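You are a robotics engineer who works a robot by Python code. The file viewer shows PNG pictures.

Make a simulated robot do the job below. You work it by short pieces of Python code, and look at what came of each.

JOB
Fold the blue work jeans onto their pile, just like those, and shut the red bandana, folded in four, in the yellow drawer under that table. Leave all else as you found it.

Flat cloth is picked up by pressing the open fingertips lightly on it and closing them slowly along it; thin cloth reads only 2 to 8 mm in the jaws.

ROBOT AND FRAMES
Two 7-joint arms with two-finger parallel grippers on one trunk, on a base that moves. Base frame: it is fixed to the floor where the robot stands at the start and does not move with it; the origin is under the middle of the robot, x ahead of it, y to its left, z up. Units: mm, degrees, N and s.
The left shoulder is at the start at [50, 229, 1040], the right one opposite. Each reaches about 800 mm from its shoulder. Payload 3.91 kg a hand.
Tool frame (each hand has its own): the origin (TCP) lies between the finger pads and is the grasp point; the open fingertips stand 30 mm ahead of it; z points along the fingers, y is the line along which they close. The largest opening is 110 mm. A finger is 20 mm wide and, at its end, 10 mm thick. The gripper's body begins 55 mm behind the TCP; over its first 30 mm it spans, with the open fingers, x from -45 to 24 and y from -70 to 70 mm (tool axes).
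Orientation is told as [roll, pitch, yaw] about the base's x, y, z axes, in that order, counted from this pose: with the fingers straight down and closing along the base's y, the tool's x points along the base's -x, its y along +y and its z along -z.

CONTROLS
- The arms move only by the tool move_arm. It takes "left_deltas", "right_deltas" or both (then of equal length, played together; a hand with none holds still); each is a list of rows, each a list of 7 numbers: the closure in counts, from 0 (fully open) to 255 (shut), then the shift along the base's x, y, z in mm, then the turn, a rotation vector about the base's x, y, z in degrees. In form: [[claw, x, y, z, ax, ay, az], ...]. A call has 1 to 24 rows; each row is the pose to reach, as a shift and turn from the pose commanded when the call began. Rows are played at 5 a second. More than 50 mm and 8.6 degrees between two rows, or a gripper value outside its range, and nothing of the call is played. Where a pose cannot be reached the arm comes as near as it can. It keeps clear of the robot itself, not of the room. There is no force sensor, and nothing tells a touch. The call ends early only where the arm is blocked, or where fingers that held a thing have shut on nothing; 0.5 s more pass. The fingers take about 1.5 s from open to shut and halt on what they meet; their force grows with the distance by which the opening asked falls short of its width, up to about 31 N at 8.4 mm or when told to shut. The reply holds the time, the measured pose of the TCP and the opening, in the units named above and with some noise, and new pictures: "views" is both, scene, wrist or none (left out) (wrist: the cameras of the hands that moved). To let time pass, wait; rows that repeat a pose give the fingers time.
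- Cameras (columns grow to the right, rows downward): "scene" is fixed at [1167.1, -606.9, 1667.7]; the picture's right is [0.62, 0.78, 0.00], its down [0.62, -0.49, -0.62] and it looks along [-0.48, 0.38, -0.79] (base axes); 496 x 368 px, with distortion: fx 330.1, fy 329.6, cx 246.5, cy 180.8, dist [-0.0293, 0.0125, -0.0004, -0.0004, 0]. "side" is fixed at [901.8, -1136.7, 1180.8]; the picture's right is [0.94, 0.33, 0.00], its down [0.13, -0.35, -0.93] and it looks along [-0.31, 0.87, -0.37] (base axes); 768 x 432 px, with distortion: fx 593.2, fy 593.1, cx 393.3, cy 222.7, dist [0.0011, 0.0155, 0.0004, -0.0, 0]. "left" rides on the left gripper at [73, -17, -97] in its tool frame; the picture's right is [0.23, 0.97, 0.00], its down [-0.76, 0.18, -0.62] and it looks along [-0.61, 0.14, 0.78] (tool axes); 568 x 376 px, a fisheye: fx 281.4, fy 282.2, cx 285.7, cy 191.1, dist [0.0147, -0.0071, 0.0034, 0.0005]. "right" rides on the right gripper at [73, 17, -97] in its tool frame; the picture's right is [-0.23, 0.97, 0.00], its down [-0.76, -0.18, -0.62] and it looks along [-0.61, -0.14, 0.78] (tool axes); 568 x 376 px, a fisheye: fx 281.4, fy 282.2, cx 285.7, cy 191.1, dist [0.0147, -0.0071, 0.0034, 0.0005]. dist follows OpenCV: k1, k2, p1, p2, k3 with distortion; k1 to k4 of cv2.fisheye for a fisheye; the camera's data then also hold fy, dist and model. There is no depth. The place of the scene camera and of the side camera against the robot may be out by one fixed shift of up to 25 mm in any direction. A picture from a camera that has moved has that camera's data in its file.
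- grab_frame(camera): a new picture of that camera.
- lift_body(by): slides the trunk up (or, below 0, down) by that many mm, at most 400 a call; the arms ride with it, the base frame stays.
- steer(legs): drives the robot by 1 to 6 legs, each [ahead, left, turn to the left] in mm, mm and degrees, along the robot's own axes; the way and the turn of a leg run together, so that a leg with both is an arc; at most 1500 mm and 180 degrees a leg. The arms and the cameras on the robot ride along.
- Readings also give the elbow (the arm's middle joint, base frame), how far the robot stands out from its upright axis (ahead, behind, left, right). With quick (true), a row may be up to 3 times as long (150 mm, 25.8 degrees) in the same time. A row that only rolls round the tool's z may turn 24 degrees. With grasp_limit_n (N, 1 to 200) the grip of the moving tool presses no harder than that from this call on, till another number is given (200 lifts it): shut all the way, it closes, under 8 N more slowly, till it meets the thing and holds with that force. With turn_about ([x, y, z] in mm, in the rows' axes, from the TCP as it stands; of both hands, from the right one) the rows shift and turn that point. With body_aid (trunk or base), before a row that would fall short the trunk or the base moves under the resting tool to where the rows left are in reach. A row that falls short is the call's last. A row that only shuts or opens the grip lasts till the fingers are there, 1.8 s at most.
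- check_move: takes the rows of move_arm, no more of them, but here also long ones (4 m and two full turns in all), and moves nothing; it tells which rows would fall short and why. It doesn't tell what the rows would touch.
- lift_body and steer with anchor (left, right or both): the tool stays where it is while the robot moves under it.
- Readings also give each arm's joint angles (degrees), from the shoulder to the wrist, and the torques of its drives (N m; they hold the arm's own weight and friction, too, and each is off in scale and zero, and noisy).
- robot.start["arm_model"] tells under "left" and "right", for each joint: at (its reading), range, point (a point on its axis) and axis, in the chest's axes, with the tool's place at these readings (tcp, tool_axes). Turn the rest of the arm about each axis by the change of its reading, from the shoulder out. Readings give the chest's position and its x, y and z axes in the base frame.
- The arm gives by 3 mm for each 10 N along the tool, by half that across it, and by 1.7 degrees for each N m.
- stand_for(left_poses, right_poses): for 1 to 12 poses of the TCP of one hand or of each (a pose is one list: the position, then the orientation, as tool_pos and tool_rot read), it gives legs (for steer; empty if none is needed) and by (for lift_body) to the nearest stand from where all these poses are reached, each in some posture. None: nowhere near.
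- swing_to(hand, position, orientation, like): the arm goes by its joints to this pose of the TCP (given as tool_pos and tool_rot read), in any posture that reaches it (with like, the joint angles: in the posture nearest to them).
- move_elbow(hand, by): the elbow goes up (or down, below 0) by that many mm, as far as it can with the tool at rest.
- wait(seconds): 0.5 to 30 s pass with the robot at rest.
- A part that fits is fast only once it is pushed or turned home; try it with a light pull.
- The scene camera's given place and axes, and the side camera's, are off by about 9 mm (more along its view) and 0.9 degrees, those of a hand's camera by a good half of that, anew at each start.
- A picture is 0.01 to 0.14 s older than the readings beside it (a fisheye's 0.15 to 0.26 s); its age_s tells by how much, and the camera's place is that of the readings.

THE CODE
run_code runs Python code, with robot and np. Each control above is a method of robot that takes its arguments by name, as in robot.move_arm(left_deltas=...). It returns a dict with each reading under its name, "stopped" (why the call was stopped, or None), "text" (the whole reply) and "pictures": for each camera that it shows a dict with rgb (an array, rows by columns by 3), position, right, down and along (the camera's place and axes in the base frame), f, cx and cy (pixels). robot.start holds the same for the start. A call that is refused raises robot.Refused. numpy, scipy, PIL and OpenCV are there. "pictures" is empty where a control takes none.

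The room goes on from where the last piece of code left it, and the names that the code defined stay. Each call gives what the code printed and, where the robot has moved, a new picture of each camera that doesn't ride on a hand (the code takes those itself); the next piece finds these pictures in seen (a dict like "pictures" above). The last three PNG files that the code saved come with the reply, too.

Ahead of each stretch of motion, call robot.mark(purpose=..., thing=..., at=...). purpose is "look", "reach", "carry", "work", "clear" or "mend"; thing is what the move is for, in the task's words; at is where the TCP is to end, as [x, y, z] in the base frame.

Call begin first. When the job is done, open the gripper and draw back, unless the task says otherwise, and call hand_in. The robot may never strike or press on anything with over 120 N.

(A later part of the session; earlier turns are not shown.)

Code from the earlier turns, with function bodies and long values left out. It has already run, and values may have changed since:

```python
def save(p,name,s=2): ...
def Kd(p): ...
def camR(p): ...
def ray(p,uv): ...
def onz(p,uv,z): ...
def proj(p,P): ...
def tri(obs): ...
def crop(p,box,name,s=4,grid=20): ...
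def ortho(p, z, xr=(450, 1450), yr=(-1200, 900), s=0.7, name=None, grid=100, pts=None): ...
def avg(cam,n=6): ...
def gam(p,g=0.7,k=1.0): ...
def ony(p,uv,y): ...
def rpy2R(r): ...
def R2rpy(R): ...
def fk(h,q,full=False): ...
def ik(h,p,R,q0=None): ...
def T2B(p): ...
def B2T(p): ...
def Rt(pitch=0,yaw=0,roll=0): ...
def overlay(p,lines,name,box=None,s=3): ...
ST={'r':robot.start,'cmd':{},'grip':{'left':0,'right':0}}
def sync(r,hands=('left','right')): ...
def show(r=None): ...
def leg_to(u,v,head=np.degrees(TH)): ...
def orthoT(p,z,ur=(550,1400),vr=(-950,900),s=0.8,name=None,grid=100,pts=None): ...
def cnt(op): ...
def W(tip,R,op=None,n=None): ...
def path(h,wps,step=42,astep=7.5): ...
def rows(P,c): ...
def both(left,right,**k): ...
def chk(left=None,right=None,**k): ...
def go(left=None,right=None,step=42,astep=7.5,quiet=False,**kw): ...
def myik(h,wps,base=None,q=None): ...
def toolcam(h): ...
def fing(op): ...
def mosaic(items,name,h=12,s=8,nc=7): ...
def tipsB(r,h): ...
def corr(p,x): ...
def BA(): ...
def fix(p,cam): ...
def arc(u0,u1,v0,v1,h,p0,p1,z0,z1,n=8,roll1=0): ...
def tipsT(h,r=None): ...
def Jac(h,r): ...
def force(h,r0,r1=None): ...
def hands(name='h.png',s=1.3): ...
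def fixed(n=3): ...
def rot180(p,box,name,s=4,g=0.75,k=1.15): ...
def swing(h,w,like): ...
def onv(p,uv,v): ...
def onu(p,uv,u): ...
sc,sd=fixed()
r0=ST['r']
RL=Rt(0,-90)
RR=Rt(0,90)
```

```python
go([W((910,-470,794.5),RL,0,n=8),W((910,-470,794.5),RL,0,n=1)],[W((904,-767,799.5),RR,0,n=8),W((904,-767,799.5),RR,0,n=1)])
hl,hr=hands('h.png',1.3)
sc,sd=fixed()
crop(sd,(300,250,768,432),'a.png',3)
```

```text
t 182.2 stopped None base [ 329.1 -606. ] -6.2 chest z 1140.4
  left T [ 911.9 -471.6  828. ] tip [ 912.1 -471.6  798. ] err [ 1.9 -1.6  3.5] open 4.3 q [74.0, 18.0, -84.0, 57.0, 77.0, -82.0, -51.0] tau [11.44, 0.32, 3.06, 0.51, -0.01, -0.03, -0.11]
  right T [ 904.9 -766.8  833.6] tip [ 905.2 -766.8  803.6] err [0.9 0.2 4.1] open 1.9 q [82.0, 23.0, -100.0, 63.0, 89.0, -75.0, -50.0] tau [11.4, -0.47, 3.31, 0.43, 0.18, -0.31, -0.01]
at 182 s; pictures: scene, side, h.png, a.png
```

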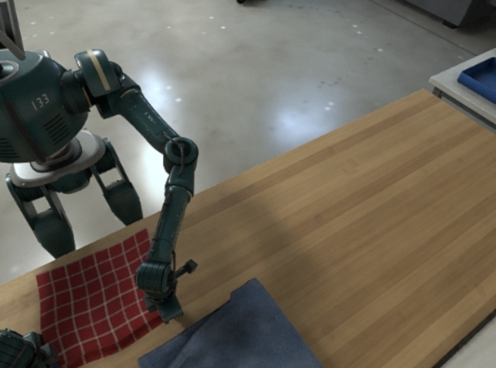

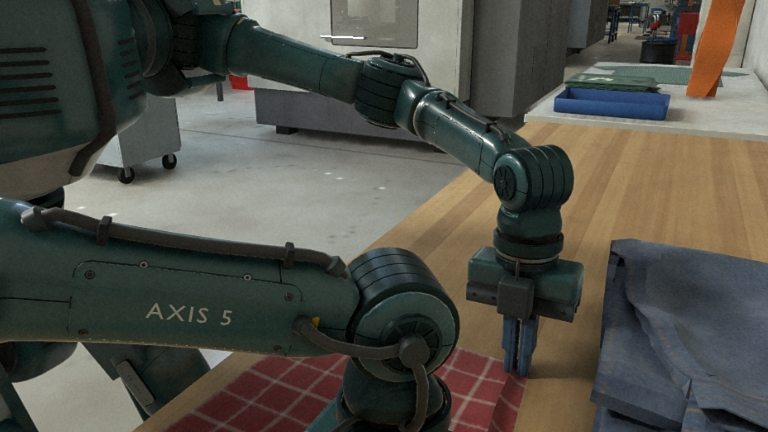

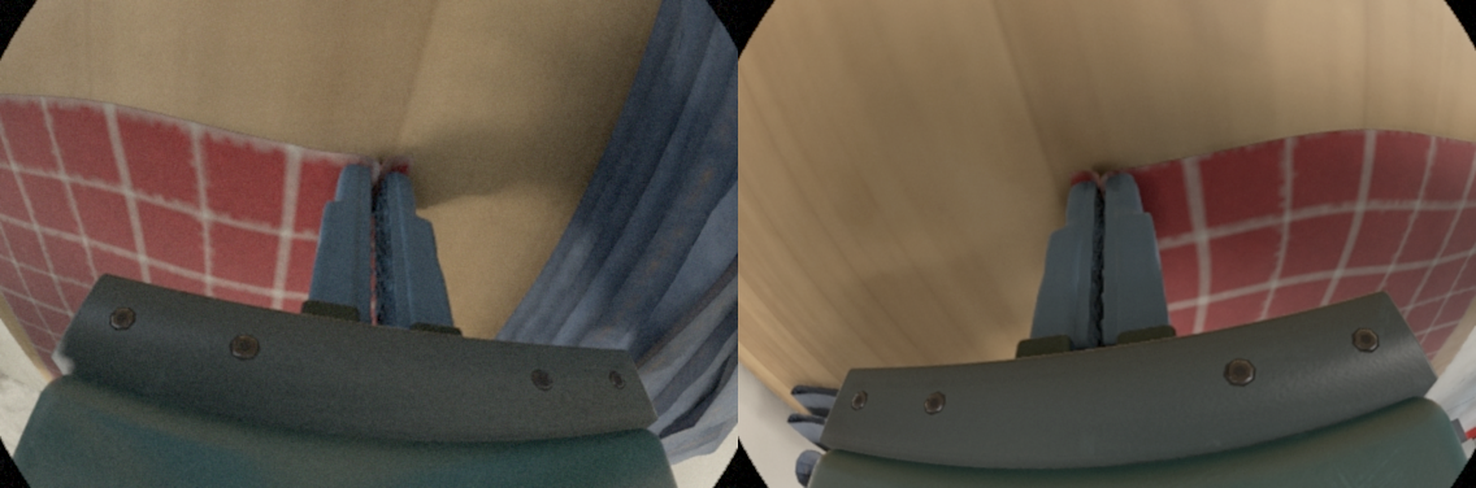

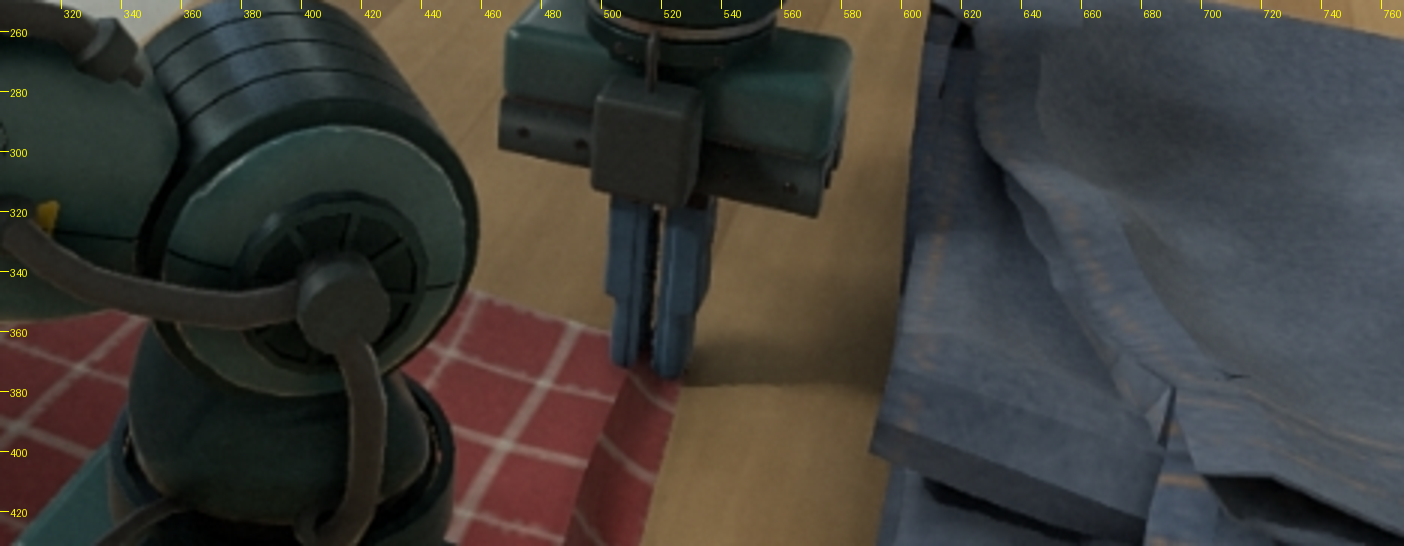

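```python
L=[W((903,-470,818),Rt(6,-90),n=1),W((882,-468,852),Rt(20,-90),n=2),W((850,-466,874),Rt(35,-90),n=2)]
R=[W((896,-766,822),Rt(6,90),n=1),W((874,-764,856),Rt(20,90),n=2),W((840,-762,878),Rt(35,90),n=2)]
c=chk(L,R)
Lf=W((677,-457,810),Rt(55,-90));Rf=W((665,-753,814),Rt(55,90))
myik('left',[W((710,-460,874),Rt(35,-90)),Lf],base=[189,-606,1140]);myik('right',[W((700,-760,878),Rt(35,90)),Rf],base=[189,-606,1140])
if 'short' not in c['text']:
    robot.mark(purpose='work',thing='red bandana',at=[round(float(x)) for x in Rf['p']])
    go(L,R)
    hl,hr=hands('h.png',1.3)
```

```text
5 rows: every row is in reach
left [ 693. -460.  899.] err 0.0 [69.0, 42.0, -82.0, 114.0, 40.0, -80.0, -16.0]
left [ 652. -457.  827.] err 0.0 [53.0, 45.0, -92.0, 120.0, -3.0, -75.0, 2.0]
right [ 683. -760.  903.] err 0.0 [80.0, 45.0, -95.0, 117.0, 44.0, -75.0, -10.0]
right [ 640. -753.  831.] err 0.0 [64.0, 44.0, -104.0, 123.0, -1.0, -78.0, 10.0]
t 183.9 stopped None base [ 329.1 -606. ] -6.2 chest z 1140.8
  left T [ 834.3 -465.8  897.9] tip [ 851.5 -465.9  873.3] err [ 1.5  0.2 -0.7] open 1.9 q [74.0, 41.0, -88.0, 113.0, 42.0, -77.0, -13.0] tau [11.04, -0.1, 5.94, 0.97, -0.51, 0.02, -0.17]
  right T [ 822.9 -762.1  902.7] tip [ 840.1 -762.1  878.2] err [ 0.1 -0.1  0.1] open 2.0 q [90.0, 44.0, -106.0, 117.0, 46.0, -69.0, -4.0] tau [11.77, -0.8, 6.05, 1.16, -0.39, -0.03, -0.05]
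at 184 s; pictures: scene, side, h.png
```

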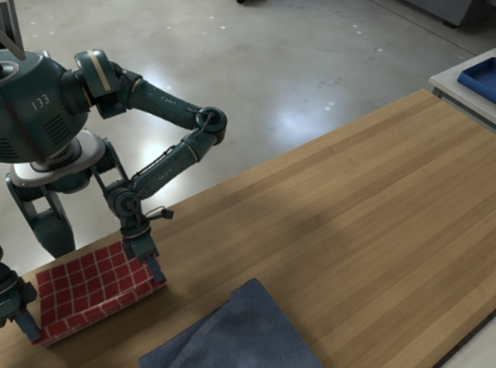

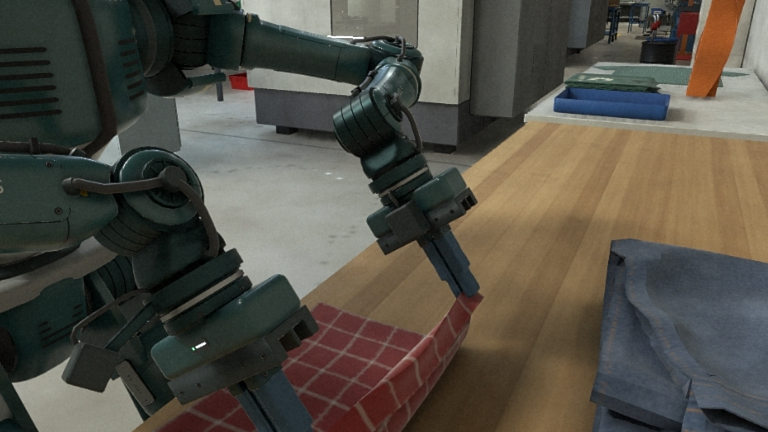

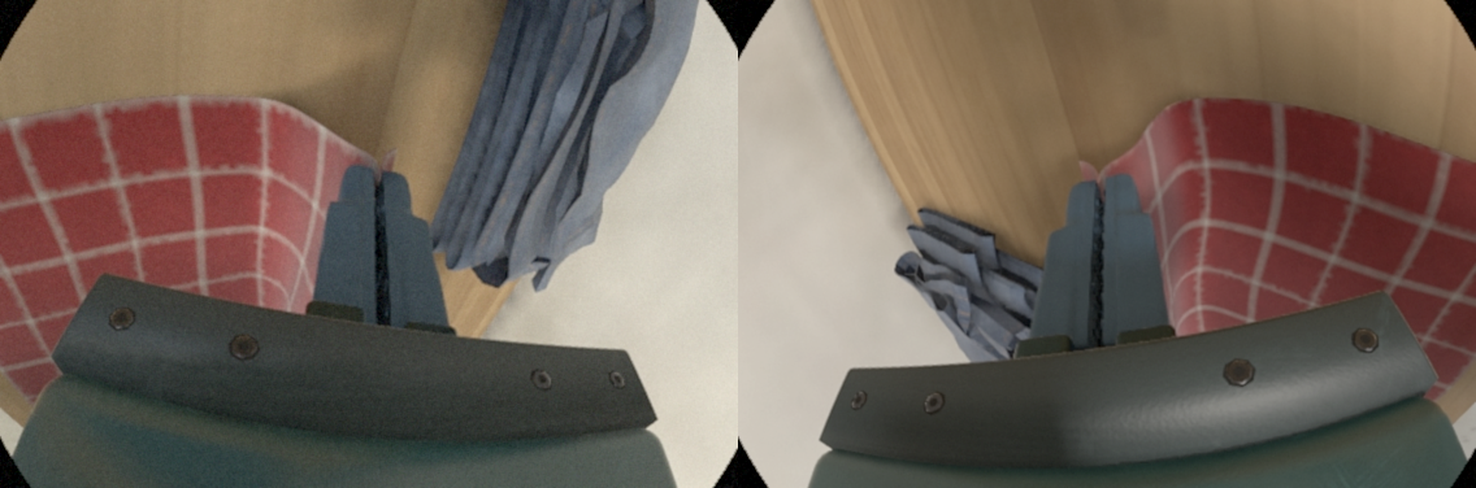

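```python
leg=leg_to(191,-600,head=ST['r']['robot x, y, heading'][2]);print(leg)
r=robot.steer(legs=[leg]);sync(r);show()
hl,hr=hands('h.png',1.3)
sc,sd=fixed()
crop(sd,(0,200,560,432),'a.png',2.5)
orthoT(sc,802,(560,1000),(-850,-350),2,'b.png',50)
```

```text
[-138.0785179978901, 6.474159061217427, 0.0]
t 186.0 stopped None base [ 193.5 -600.9] -6.3 chest z 1140.7
  left T [ 697.  -460.3  897.9] tip [ 714.2 -460.4  873.3] err [0. 0. 0.] open 1.9 q [74.0, 41.0, -88.0, 113.0, 42.0, -77.0, -13.0] tau [11.31, -0.22, 5.8, 1.33, -0.66, -0.01, -0.05]
  right T [ 685.2 -756.5  902.5] tip [ 702.5 -756.6  878. ] err [0. 0. 0.] open 2.0 q [90.0, 44.0, -106.0, 117.0, 46.0, -69.0, -5.0] tau [12.43, -1.36, 5.93, 1.75, -0.58, -0.06, 0.04]
at 186 s; pictures: scene, side, h.png, a.png, b.png
```

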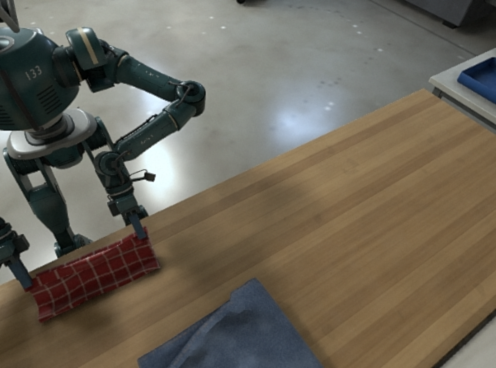

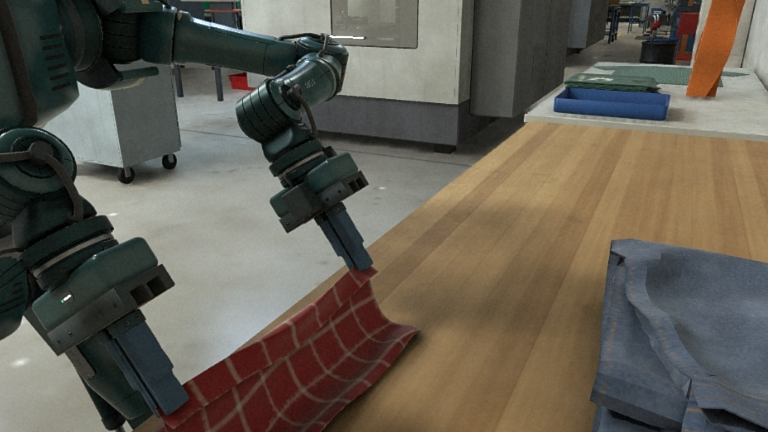

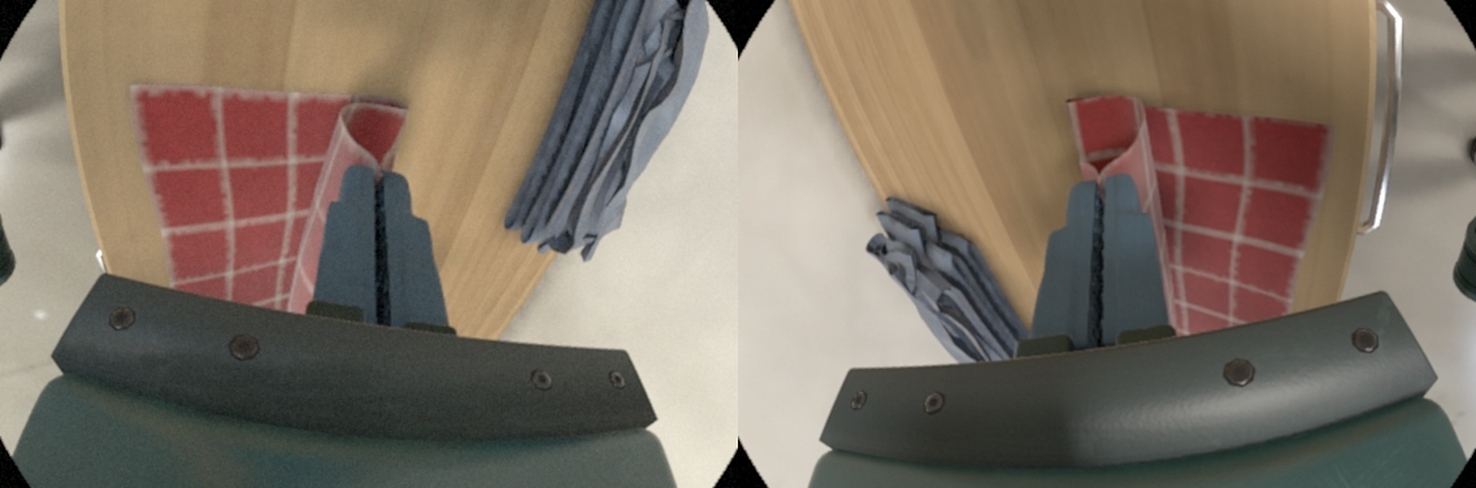

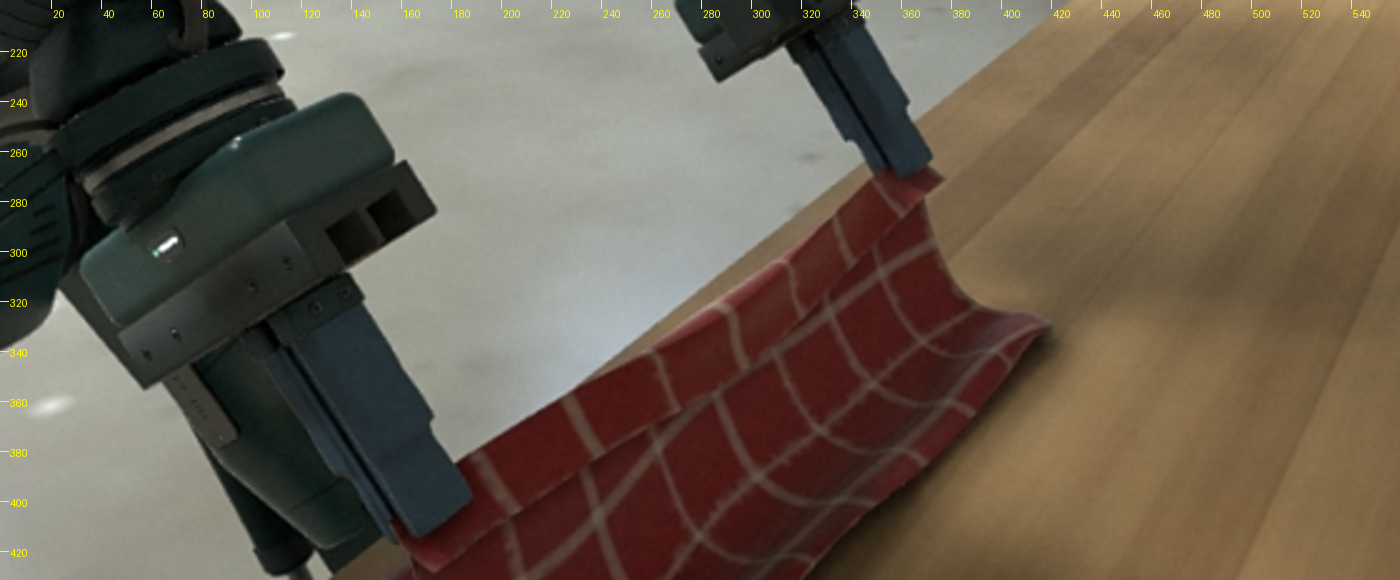

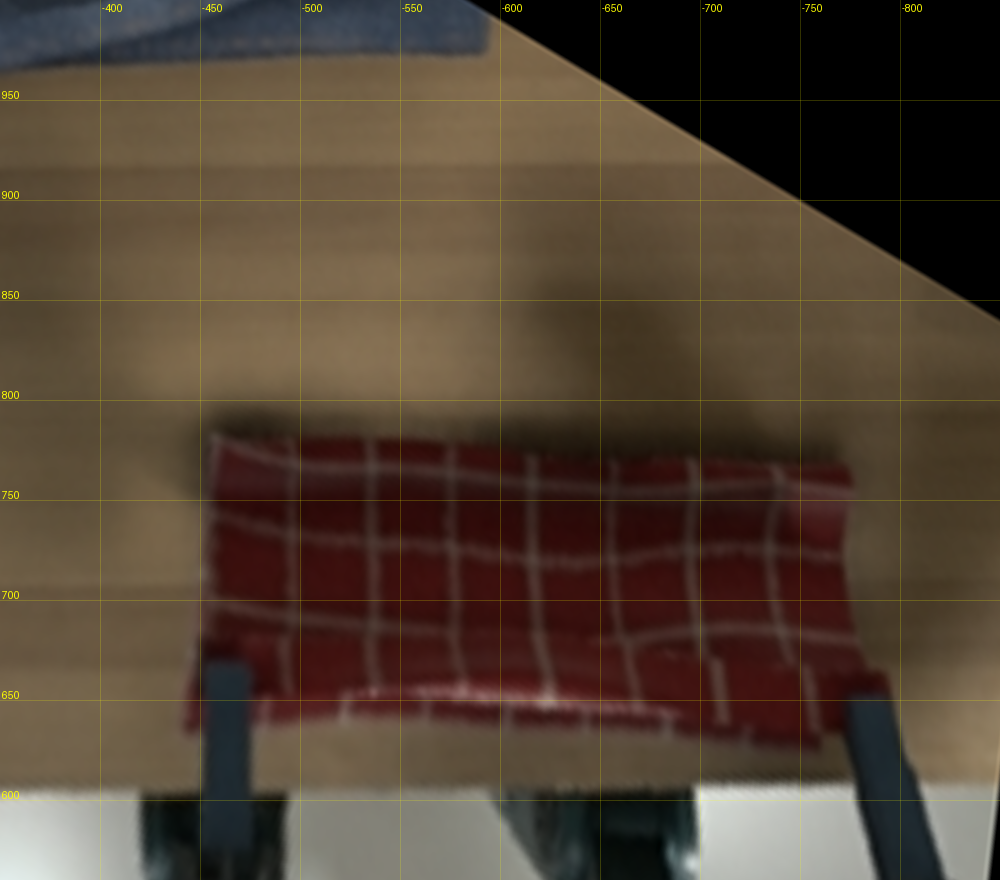

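```python
hl1,hr1=hl,hr
for p,z,uvs in ((hl,798,[(101.5,66),(169,68),(226,71),(112,129),(312,82)]),(hr,802.5,[(455,96),(393,90),(334,85),(446,149),(254,77)])):
    for uv in uvs: print(uv,B2T(onz(p,np.array(uv,float),z)).round(1))
crop(gam(hl),(60,30,360,230),'a.png',4)
crop(gam(hr),(230,0,568,230),'b.png',4)
```

```text
(101.5, 66) [ 632.8 -435.9  798. ]
(169, 68) [ 674.1 -441.6  798. ]
(226, 71) [ 713.7 -445.6  798. ]
(112, 129) [ 636.1 -477.6  798. ]
(312, 82) [ 794.  -454.6  798. ]
(455, 96) [ 628.8 -763.4  802.5]
(393, 90) [ 668.  -763.3  802.5]
(334, 85) [ 709.8 -764.9  802.5]
(446, 149) [ 632.3 -726.3  802.5]
(254, 77) [ 781.9 -773.3  802.5]
at 186 s; pictures: a.png, b.png
```

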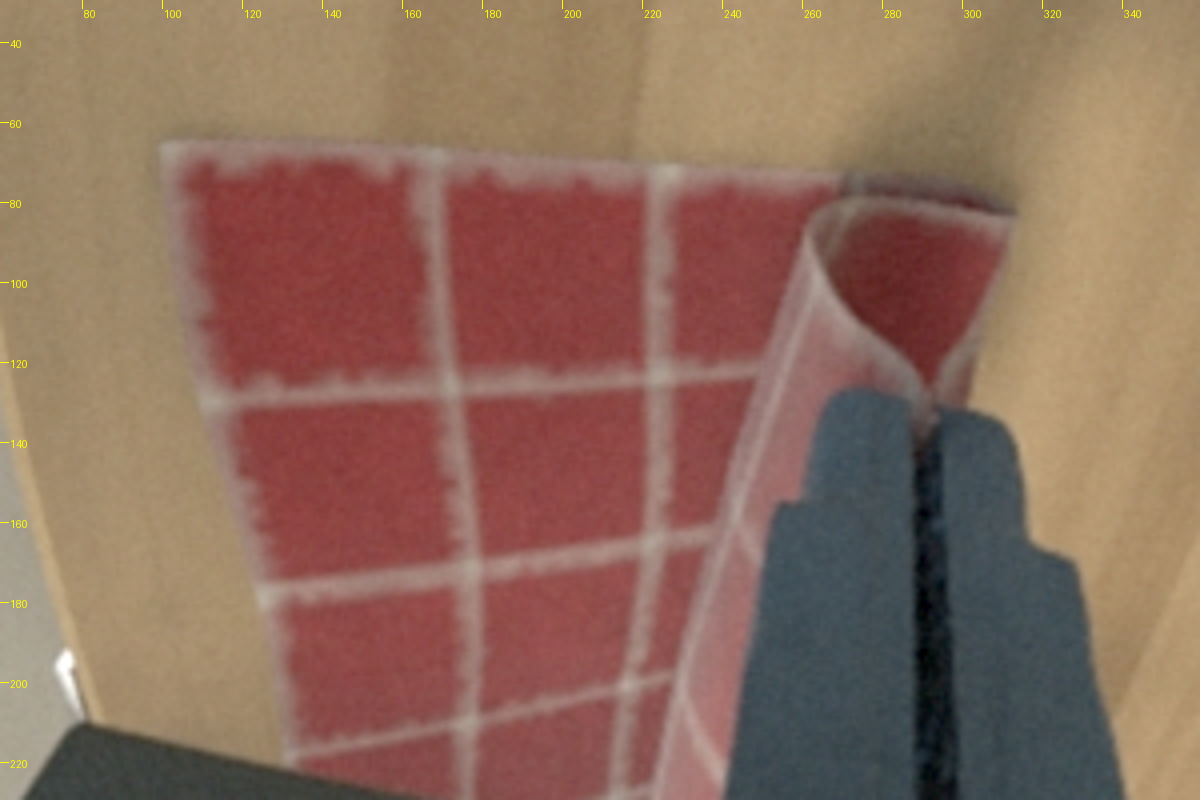

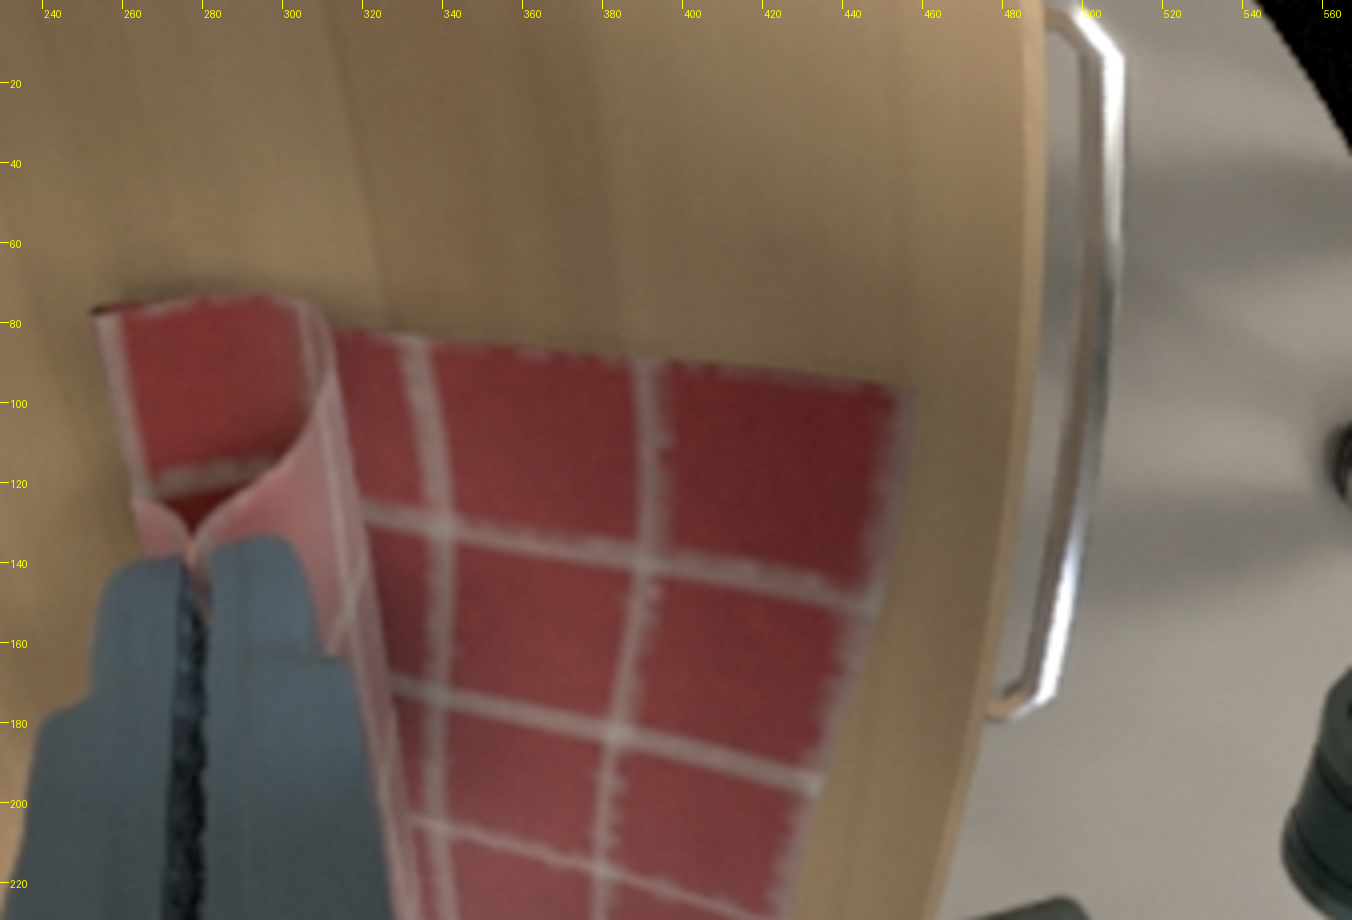

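```python
L=[W((697,-458,846),Rt(45,-90),n=2),W((683,-456,822),Rt(53,-90),n=1),W((678,-455,811),Rt(55,-90),n=1)]
R=[W((688,-754,850),Rt(45,90),n=2),W((675,-752,826),Rt(53,90),n=1),W((670,-751,815),Rt(55,90),n=1)]
c=chk(L,R)
if 'short' not in c['text']:
    go(L,R)
    hl,hr=hands('h.png',1.3);hl2,hr2=hl,hr
    sc,sd=fixed()
    orthoT(sc,805,(560,900),(-850,-350),2.4,'b.png',50)
```

```text
4 rows: every row is in reach
t 188.1 stopped None base [ 190.7 -595. ] -6.3 chest z 1140.7
  left T [ 652.9 -454.6  828.6] tip [ 677.5 -454.7  811.3] err [-0.5  0.4  0.4] open 1.9 q [59.0, 44.0, -98.0, 120.0, -2.0, -77.0, 6.0] tau [9.29, 0.8, 4.86, 2.7, -0.79, -0.19, -0.15]
  right T [ 646.2 -750.8  831.7] tip [ 670.7 -750.9  814.3] err [ 0.8  0.2 -0.5] open 2.0 q [73.0, 43.0, -114.0, 122.0, 1.0, -77.0, 17.0] tau [10.98, 0.75, 4.57, 3.44, -0.79, -0.25, -0.04]
at 189 s; pictures: scene, side, h.png, b.png
```

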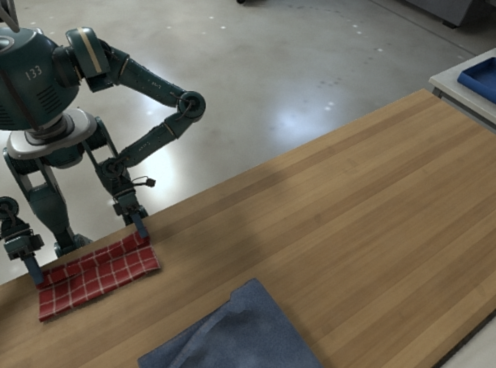

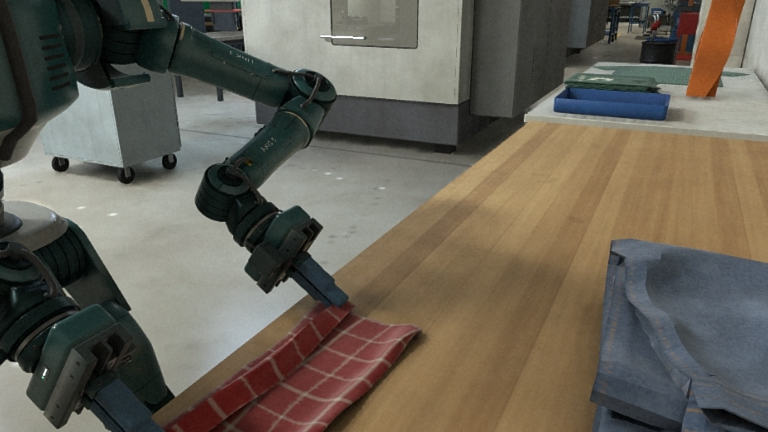

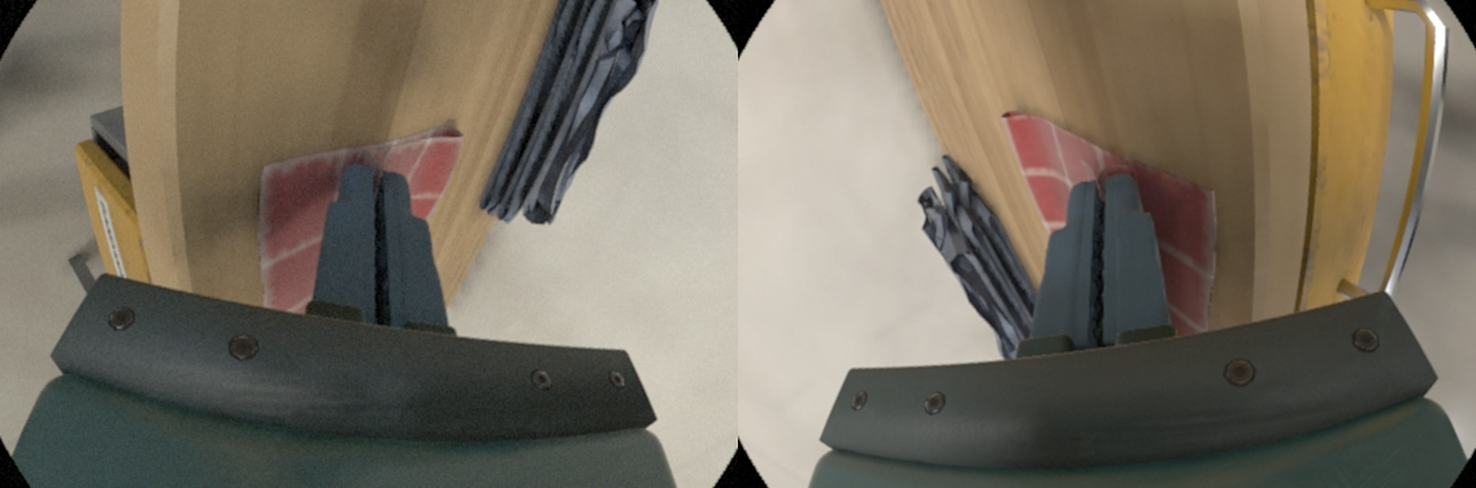

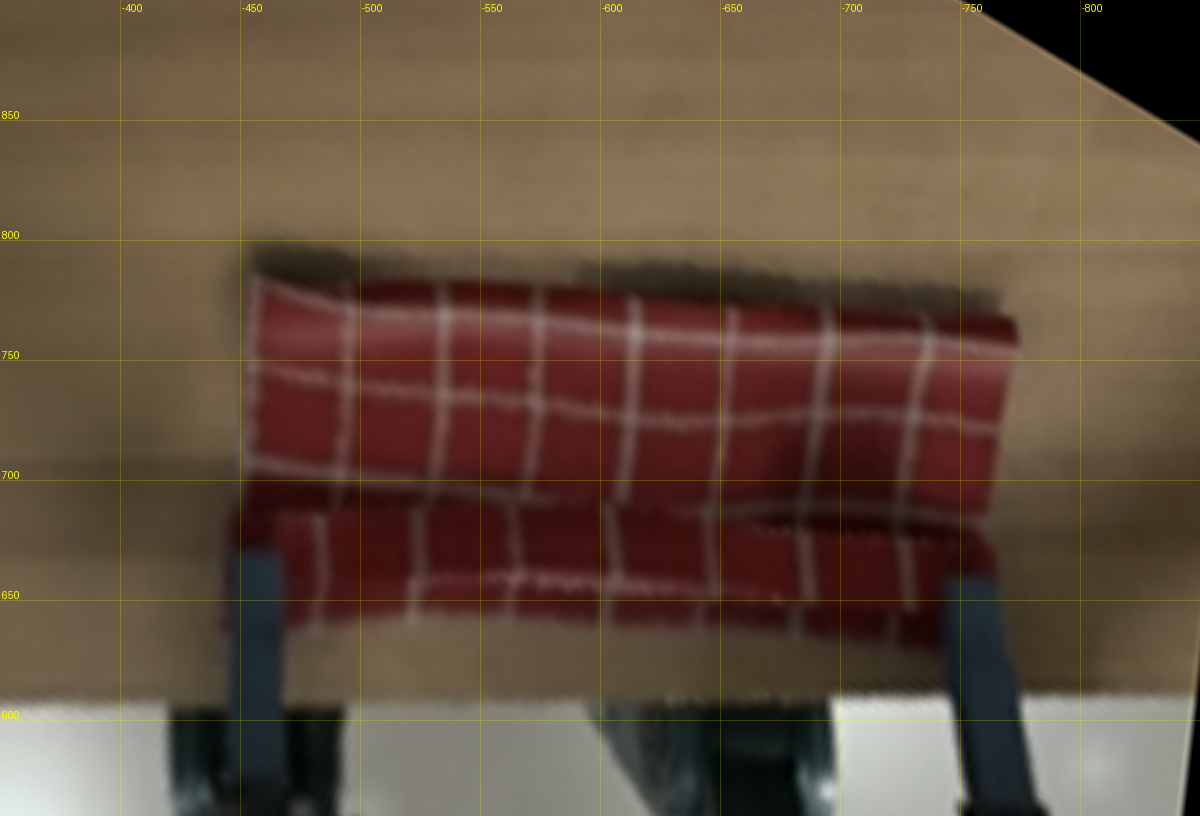

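```python
L=[W((680,-455,819),Rt(55,-90),24,n=3),W((660,-454,826),Rt(55,-90),24,n=2),W((640,-453,842),Rt(52,-90),24,n=1),W((630,-452,875),Rt(45,-90),24,n=2)]
R=[W((672,-751,823),Rt(55,90),24,n=3),W((652,-750,830),Rt(55,90),24,n=2),W((632,-749,846),Rt(52,90),24,n=1),W((622,-749,879),Rt(45,90),24,n=2)]
c=chk(L,R)
myik('left',L);myik('right',R)
```

```text
8 rows: every row is in reach
left [ 655. -455.  836.] err 0.0 [62.0, 29.0, -98.0, 111.0, 3.0, -71.0, -1.0]
left [ 635. -454.  843.] err 0.0 [62.0, 31.0, -98.0, 116.0, 2.0, -74.0, -0.0]
left [ 616. -453.  860.] err 0.0 [64.0, 32.0, -97.0, 121.0, 8.0, -78.0, -2.0]
left [ 609. -452.  896.] err 0.0 [69.0, 33.0, -92.0, 125.0, 23.0, -82.0, -7.0]
right [ 647. -751.  840.] err 0.0 [71.0, 59.0, -117.0, 132.0, -4.0, -82.0, 22.0]
right [ 627. -750.  847.] err 0.0 [71.0, 59.0, -117.0, 136.0, -5.0, -86.0, 23.0]
right [ 608. -749.  864.] err 0.0 [72.0, 61.0, -116.0, 141.0, 0.0, -89.0, 21.0]
right [ 601. -749.  900.] err 22.0 [111.0, 47.0, -145.0, 142.0, 24.0, -78.0, 37.0]
at 190 s; pictures: scene, side
```

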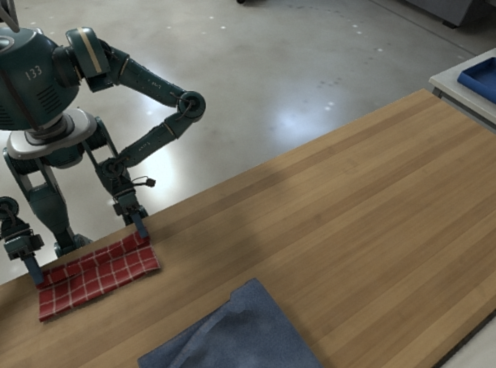

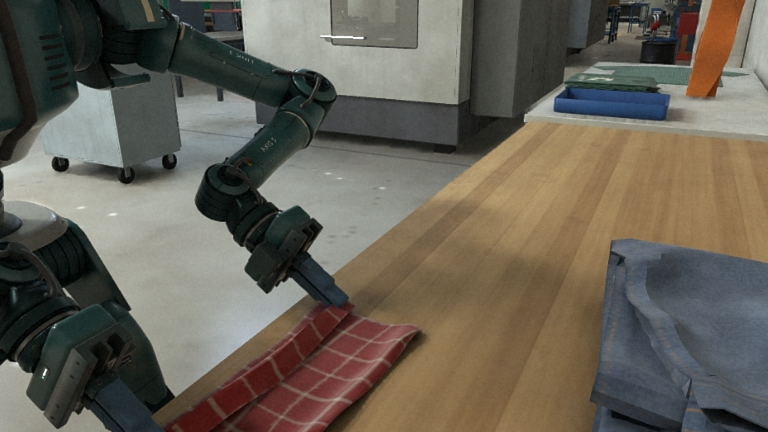

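```python
L=[W((680,-455,819),Rt(55,-90),24,n=3),W((660,-454,826),Rt(55,-90),24,n=2),W((642,-453,840),Rt(52,-90),24,n=1),W((634,-452,866),Rt(45,-90),24,n=1)]
R=[W((672,-751,823),Rt(55,90),24,n=3),W((652,-750,830),Rt(55,90),24,n=2),W((634,-749,844),Rt(52,90),24,n=1),W((626,-749,870),Rt(45,90),24,n=1)]
robot.mark(purpose='clear',thing='red bandana',at=[round(float(x)) for x in R[-1]['p']])
go(L,R)
hl,hr=hands('h.png',1.3);hl3,hr3=hl,hr
sc,sd=fixed()
orthoT(sc,805,(560,900),(-850,-350),2.4,'b.png',50)
crop(sd,(100,250,460,432),'a.png',3.5)
```

```text
t 191.6 stopped None base [ 190.7 -595. ] -6.3 chest z 1139.8
  left T [ 611.9 -451.5  887.3] tip [ 633.2 -451.5  866.1] err [-0.8  0.5  0.1] open 24.0 q [66.0, 47.0, -93.0, 134.0, 19.0, -86.0, 0.0] tau [8.25, 0.22, 4.83, 2.19, -0.78, -0.15, -0.11]
  right T [ 605.1 -749.1  891.8] tip [ 626.2 -749.1  870.5] err [ 0.3 -0.1  0.6] open 24.1 q [81.0, 47.0, -108.0, 136.0, 23.0, -82.0, 10.0] tau [10.25, -0.21, 4.84, 2.57, -0.63, -0.29, -0.01]
at 192 s; pictures: scene, side, h.png, b.png, a.png
```

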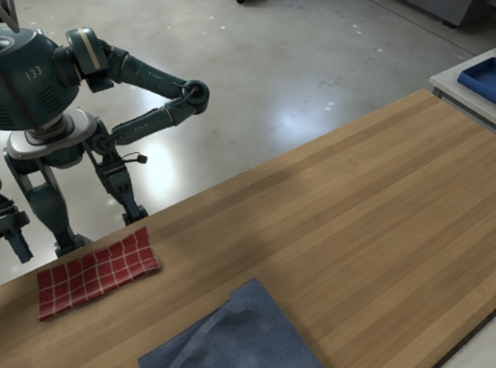

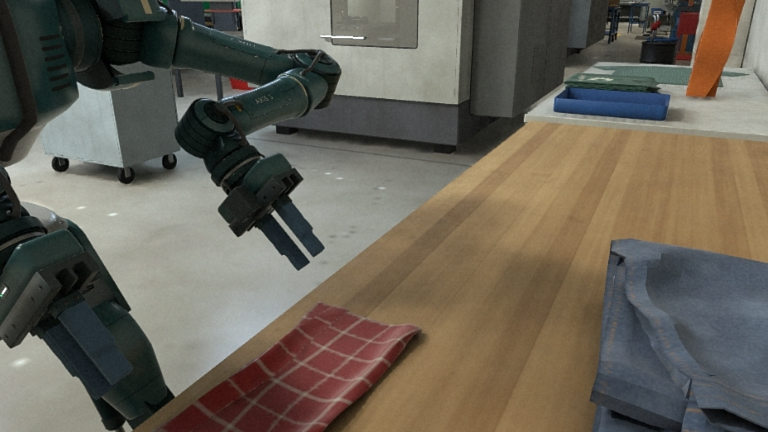

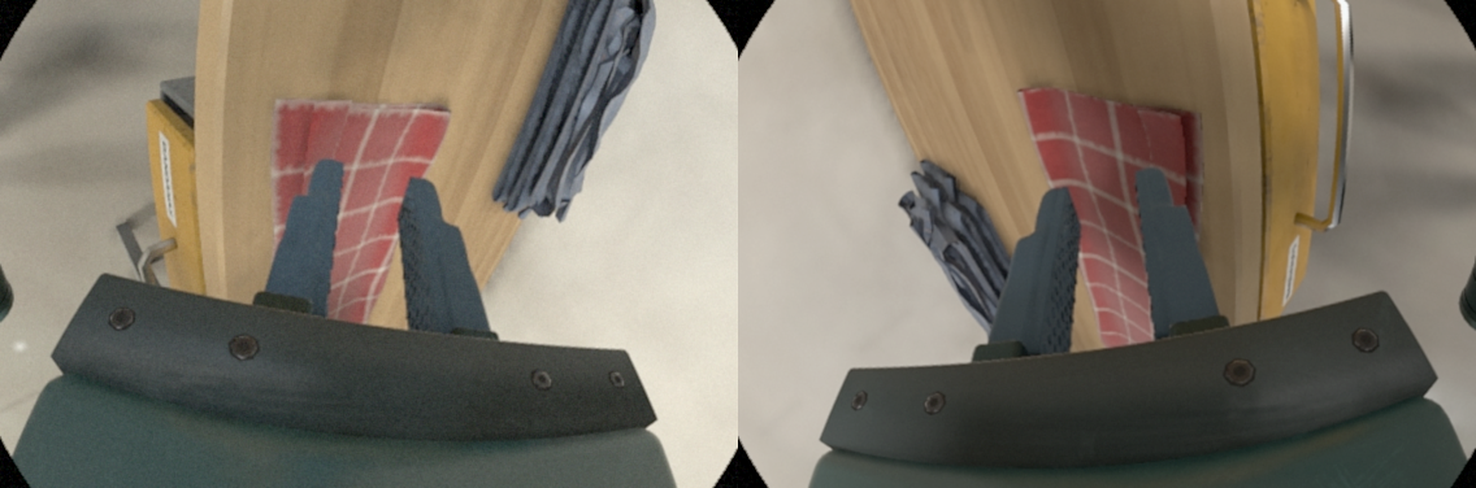

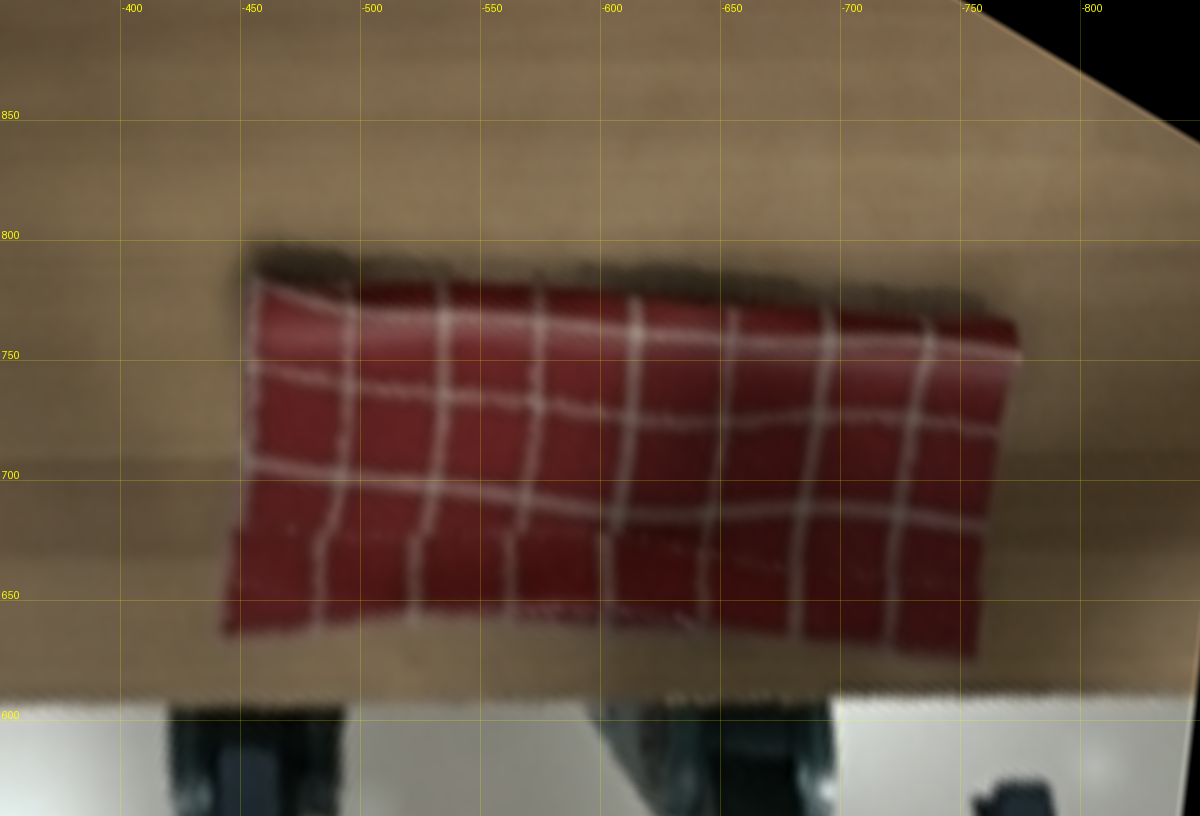

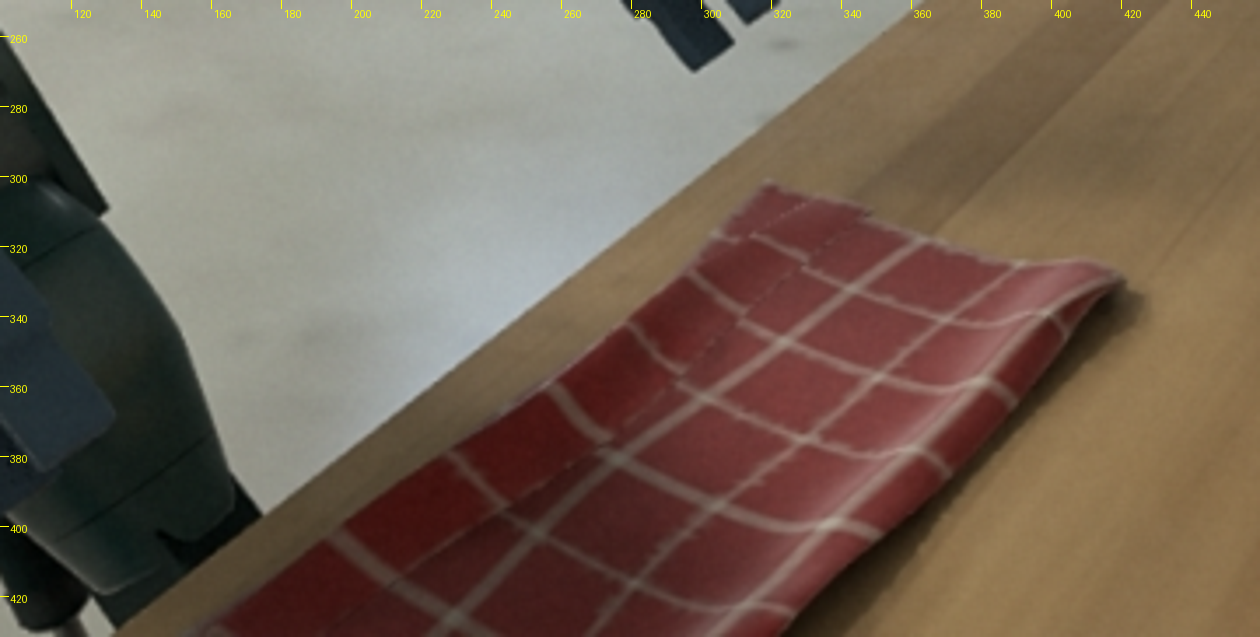

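```python
al=fix(avg('left',6),'left');ar=fix(avg('right',6),'right')
crop(gam(al),(190,55,370,255),'a.png',5.5)
crop(gam(ar),(200,50,380,270),'b.png',5.5)
sc,sd=fixed(8)
crop(gam(sd),(150,280,440,432),'c.png',5)
```

```text
at 192 s; pictures: a.png, b.png, c.png
```

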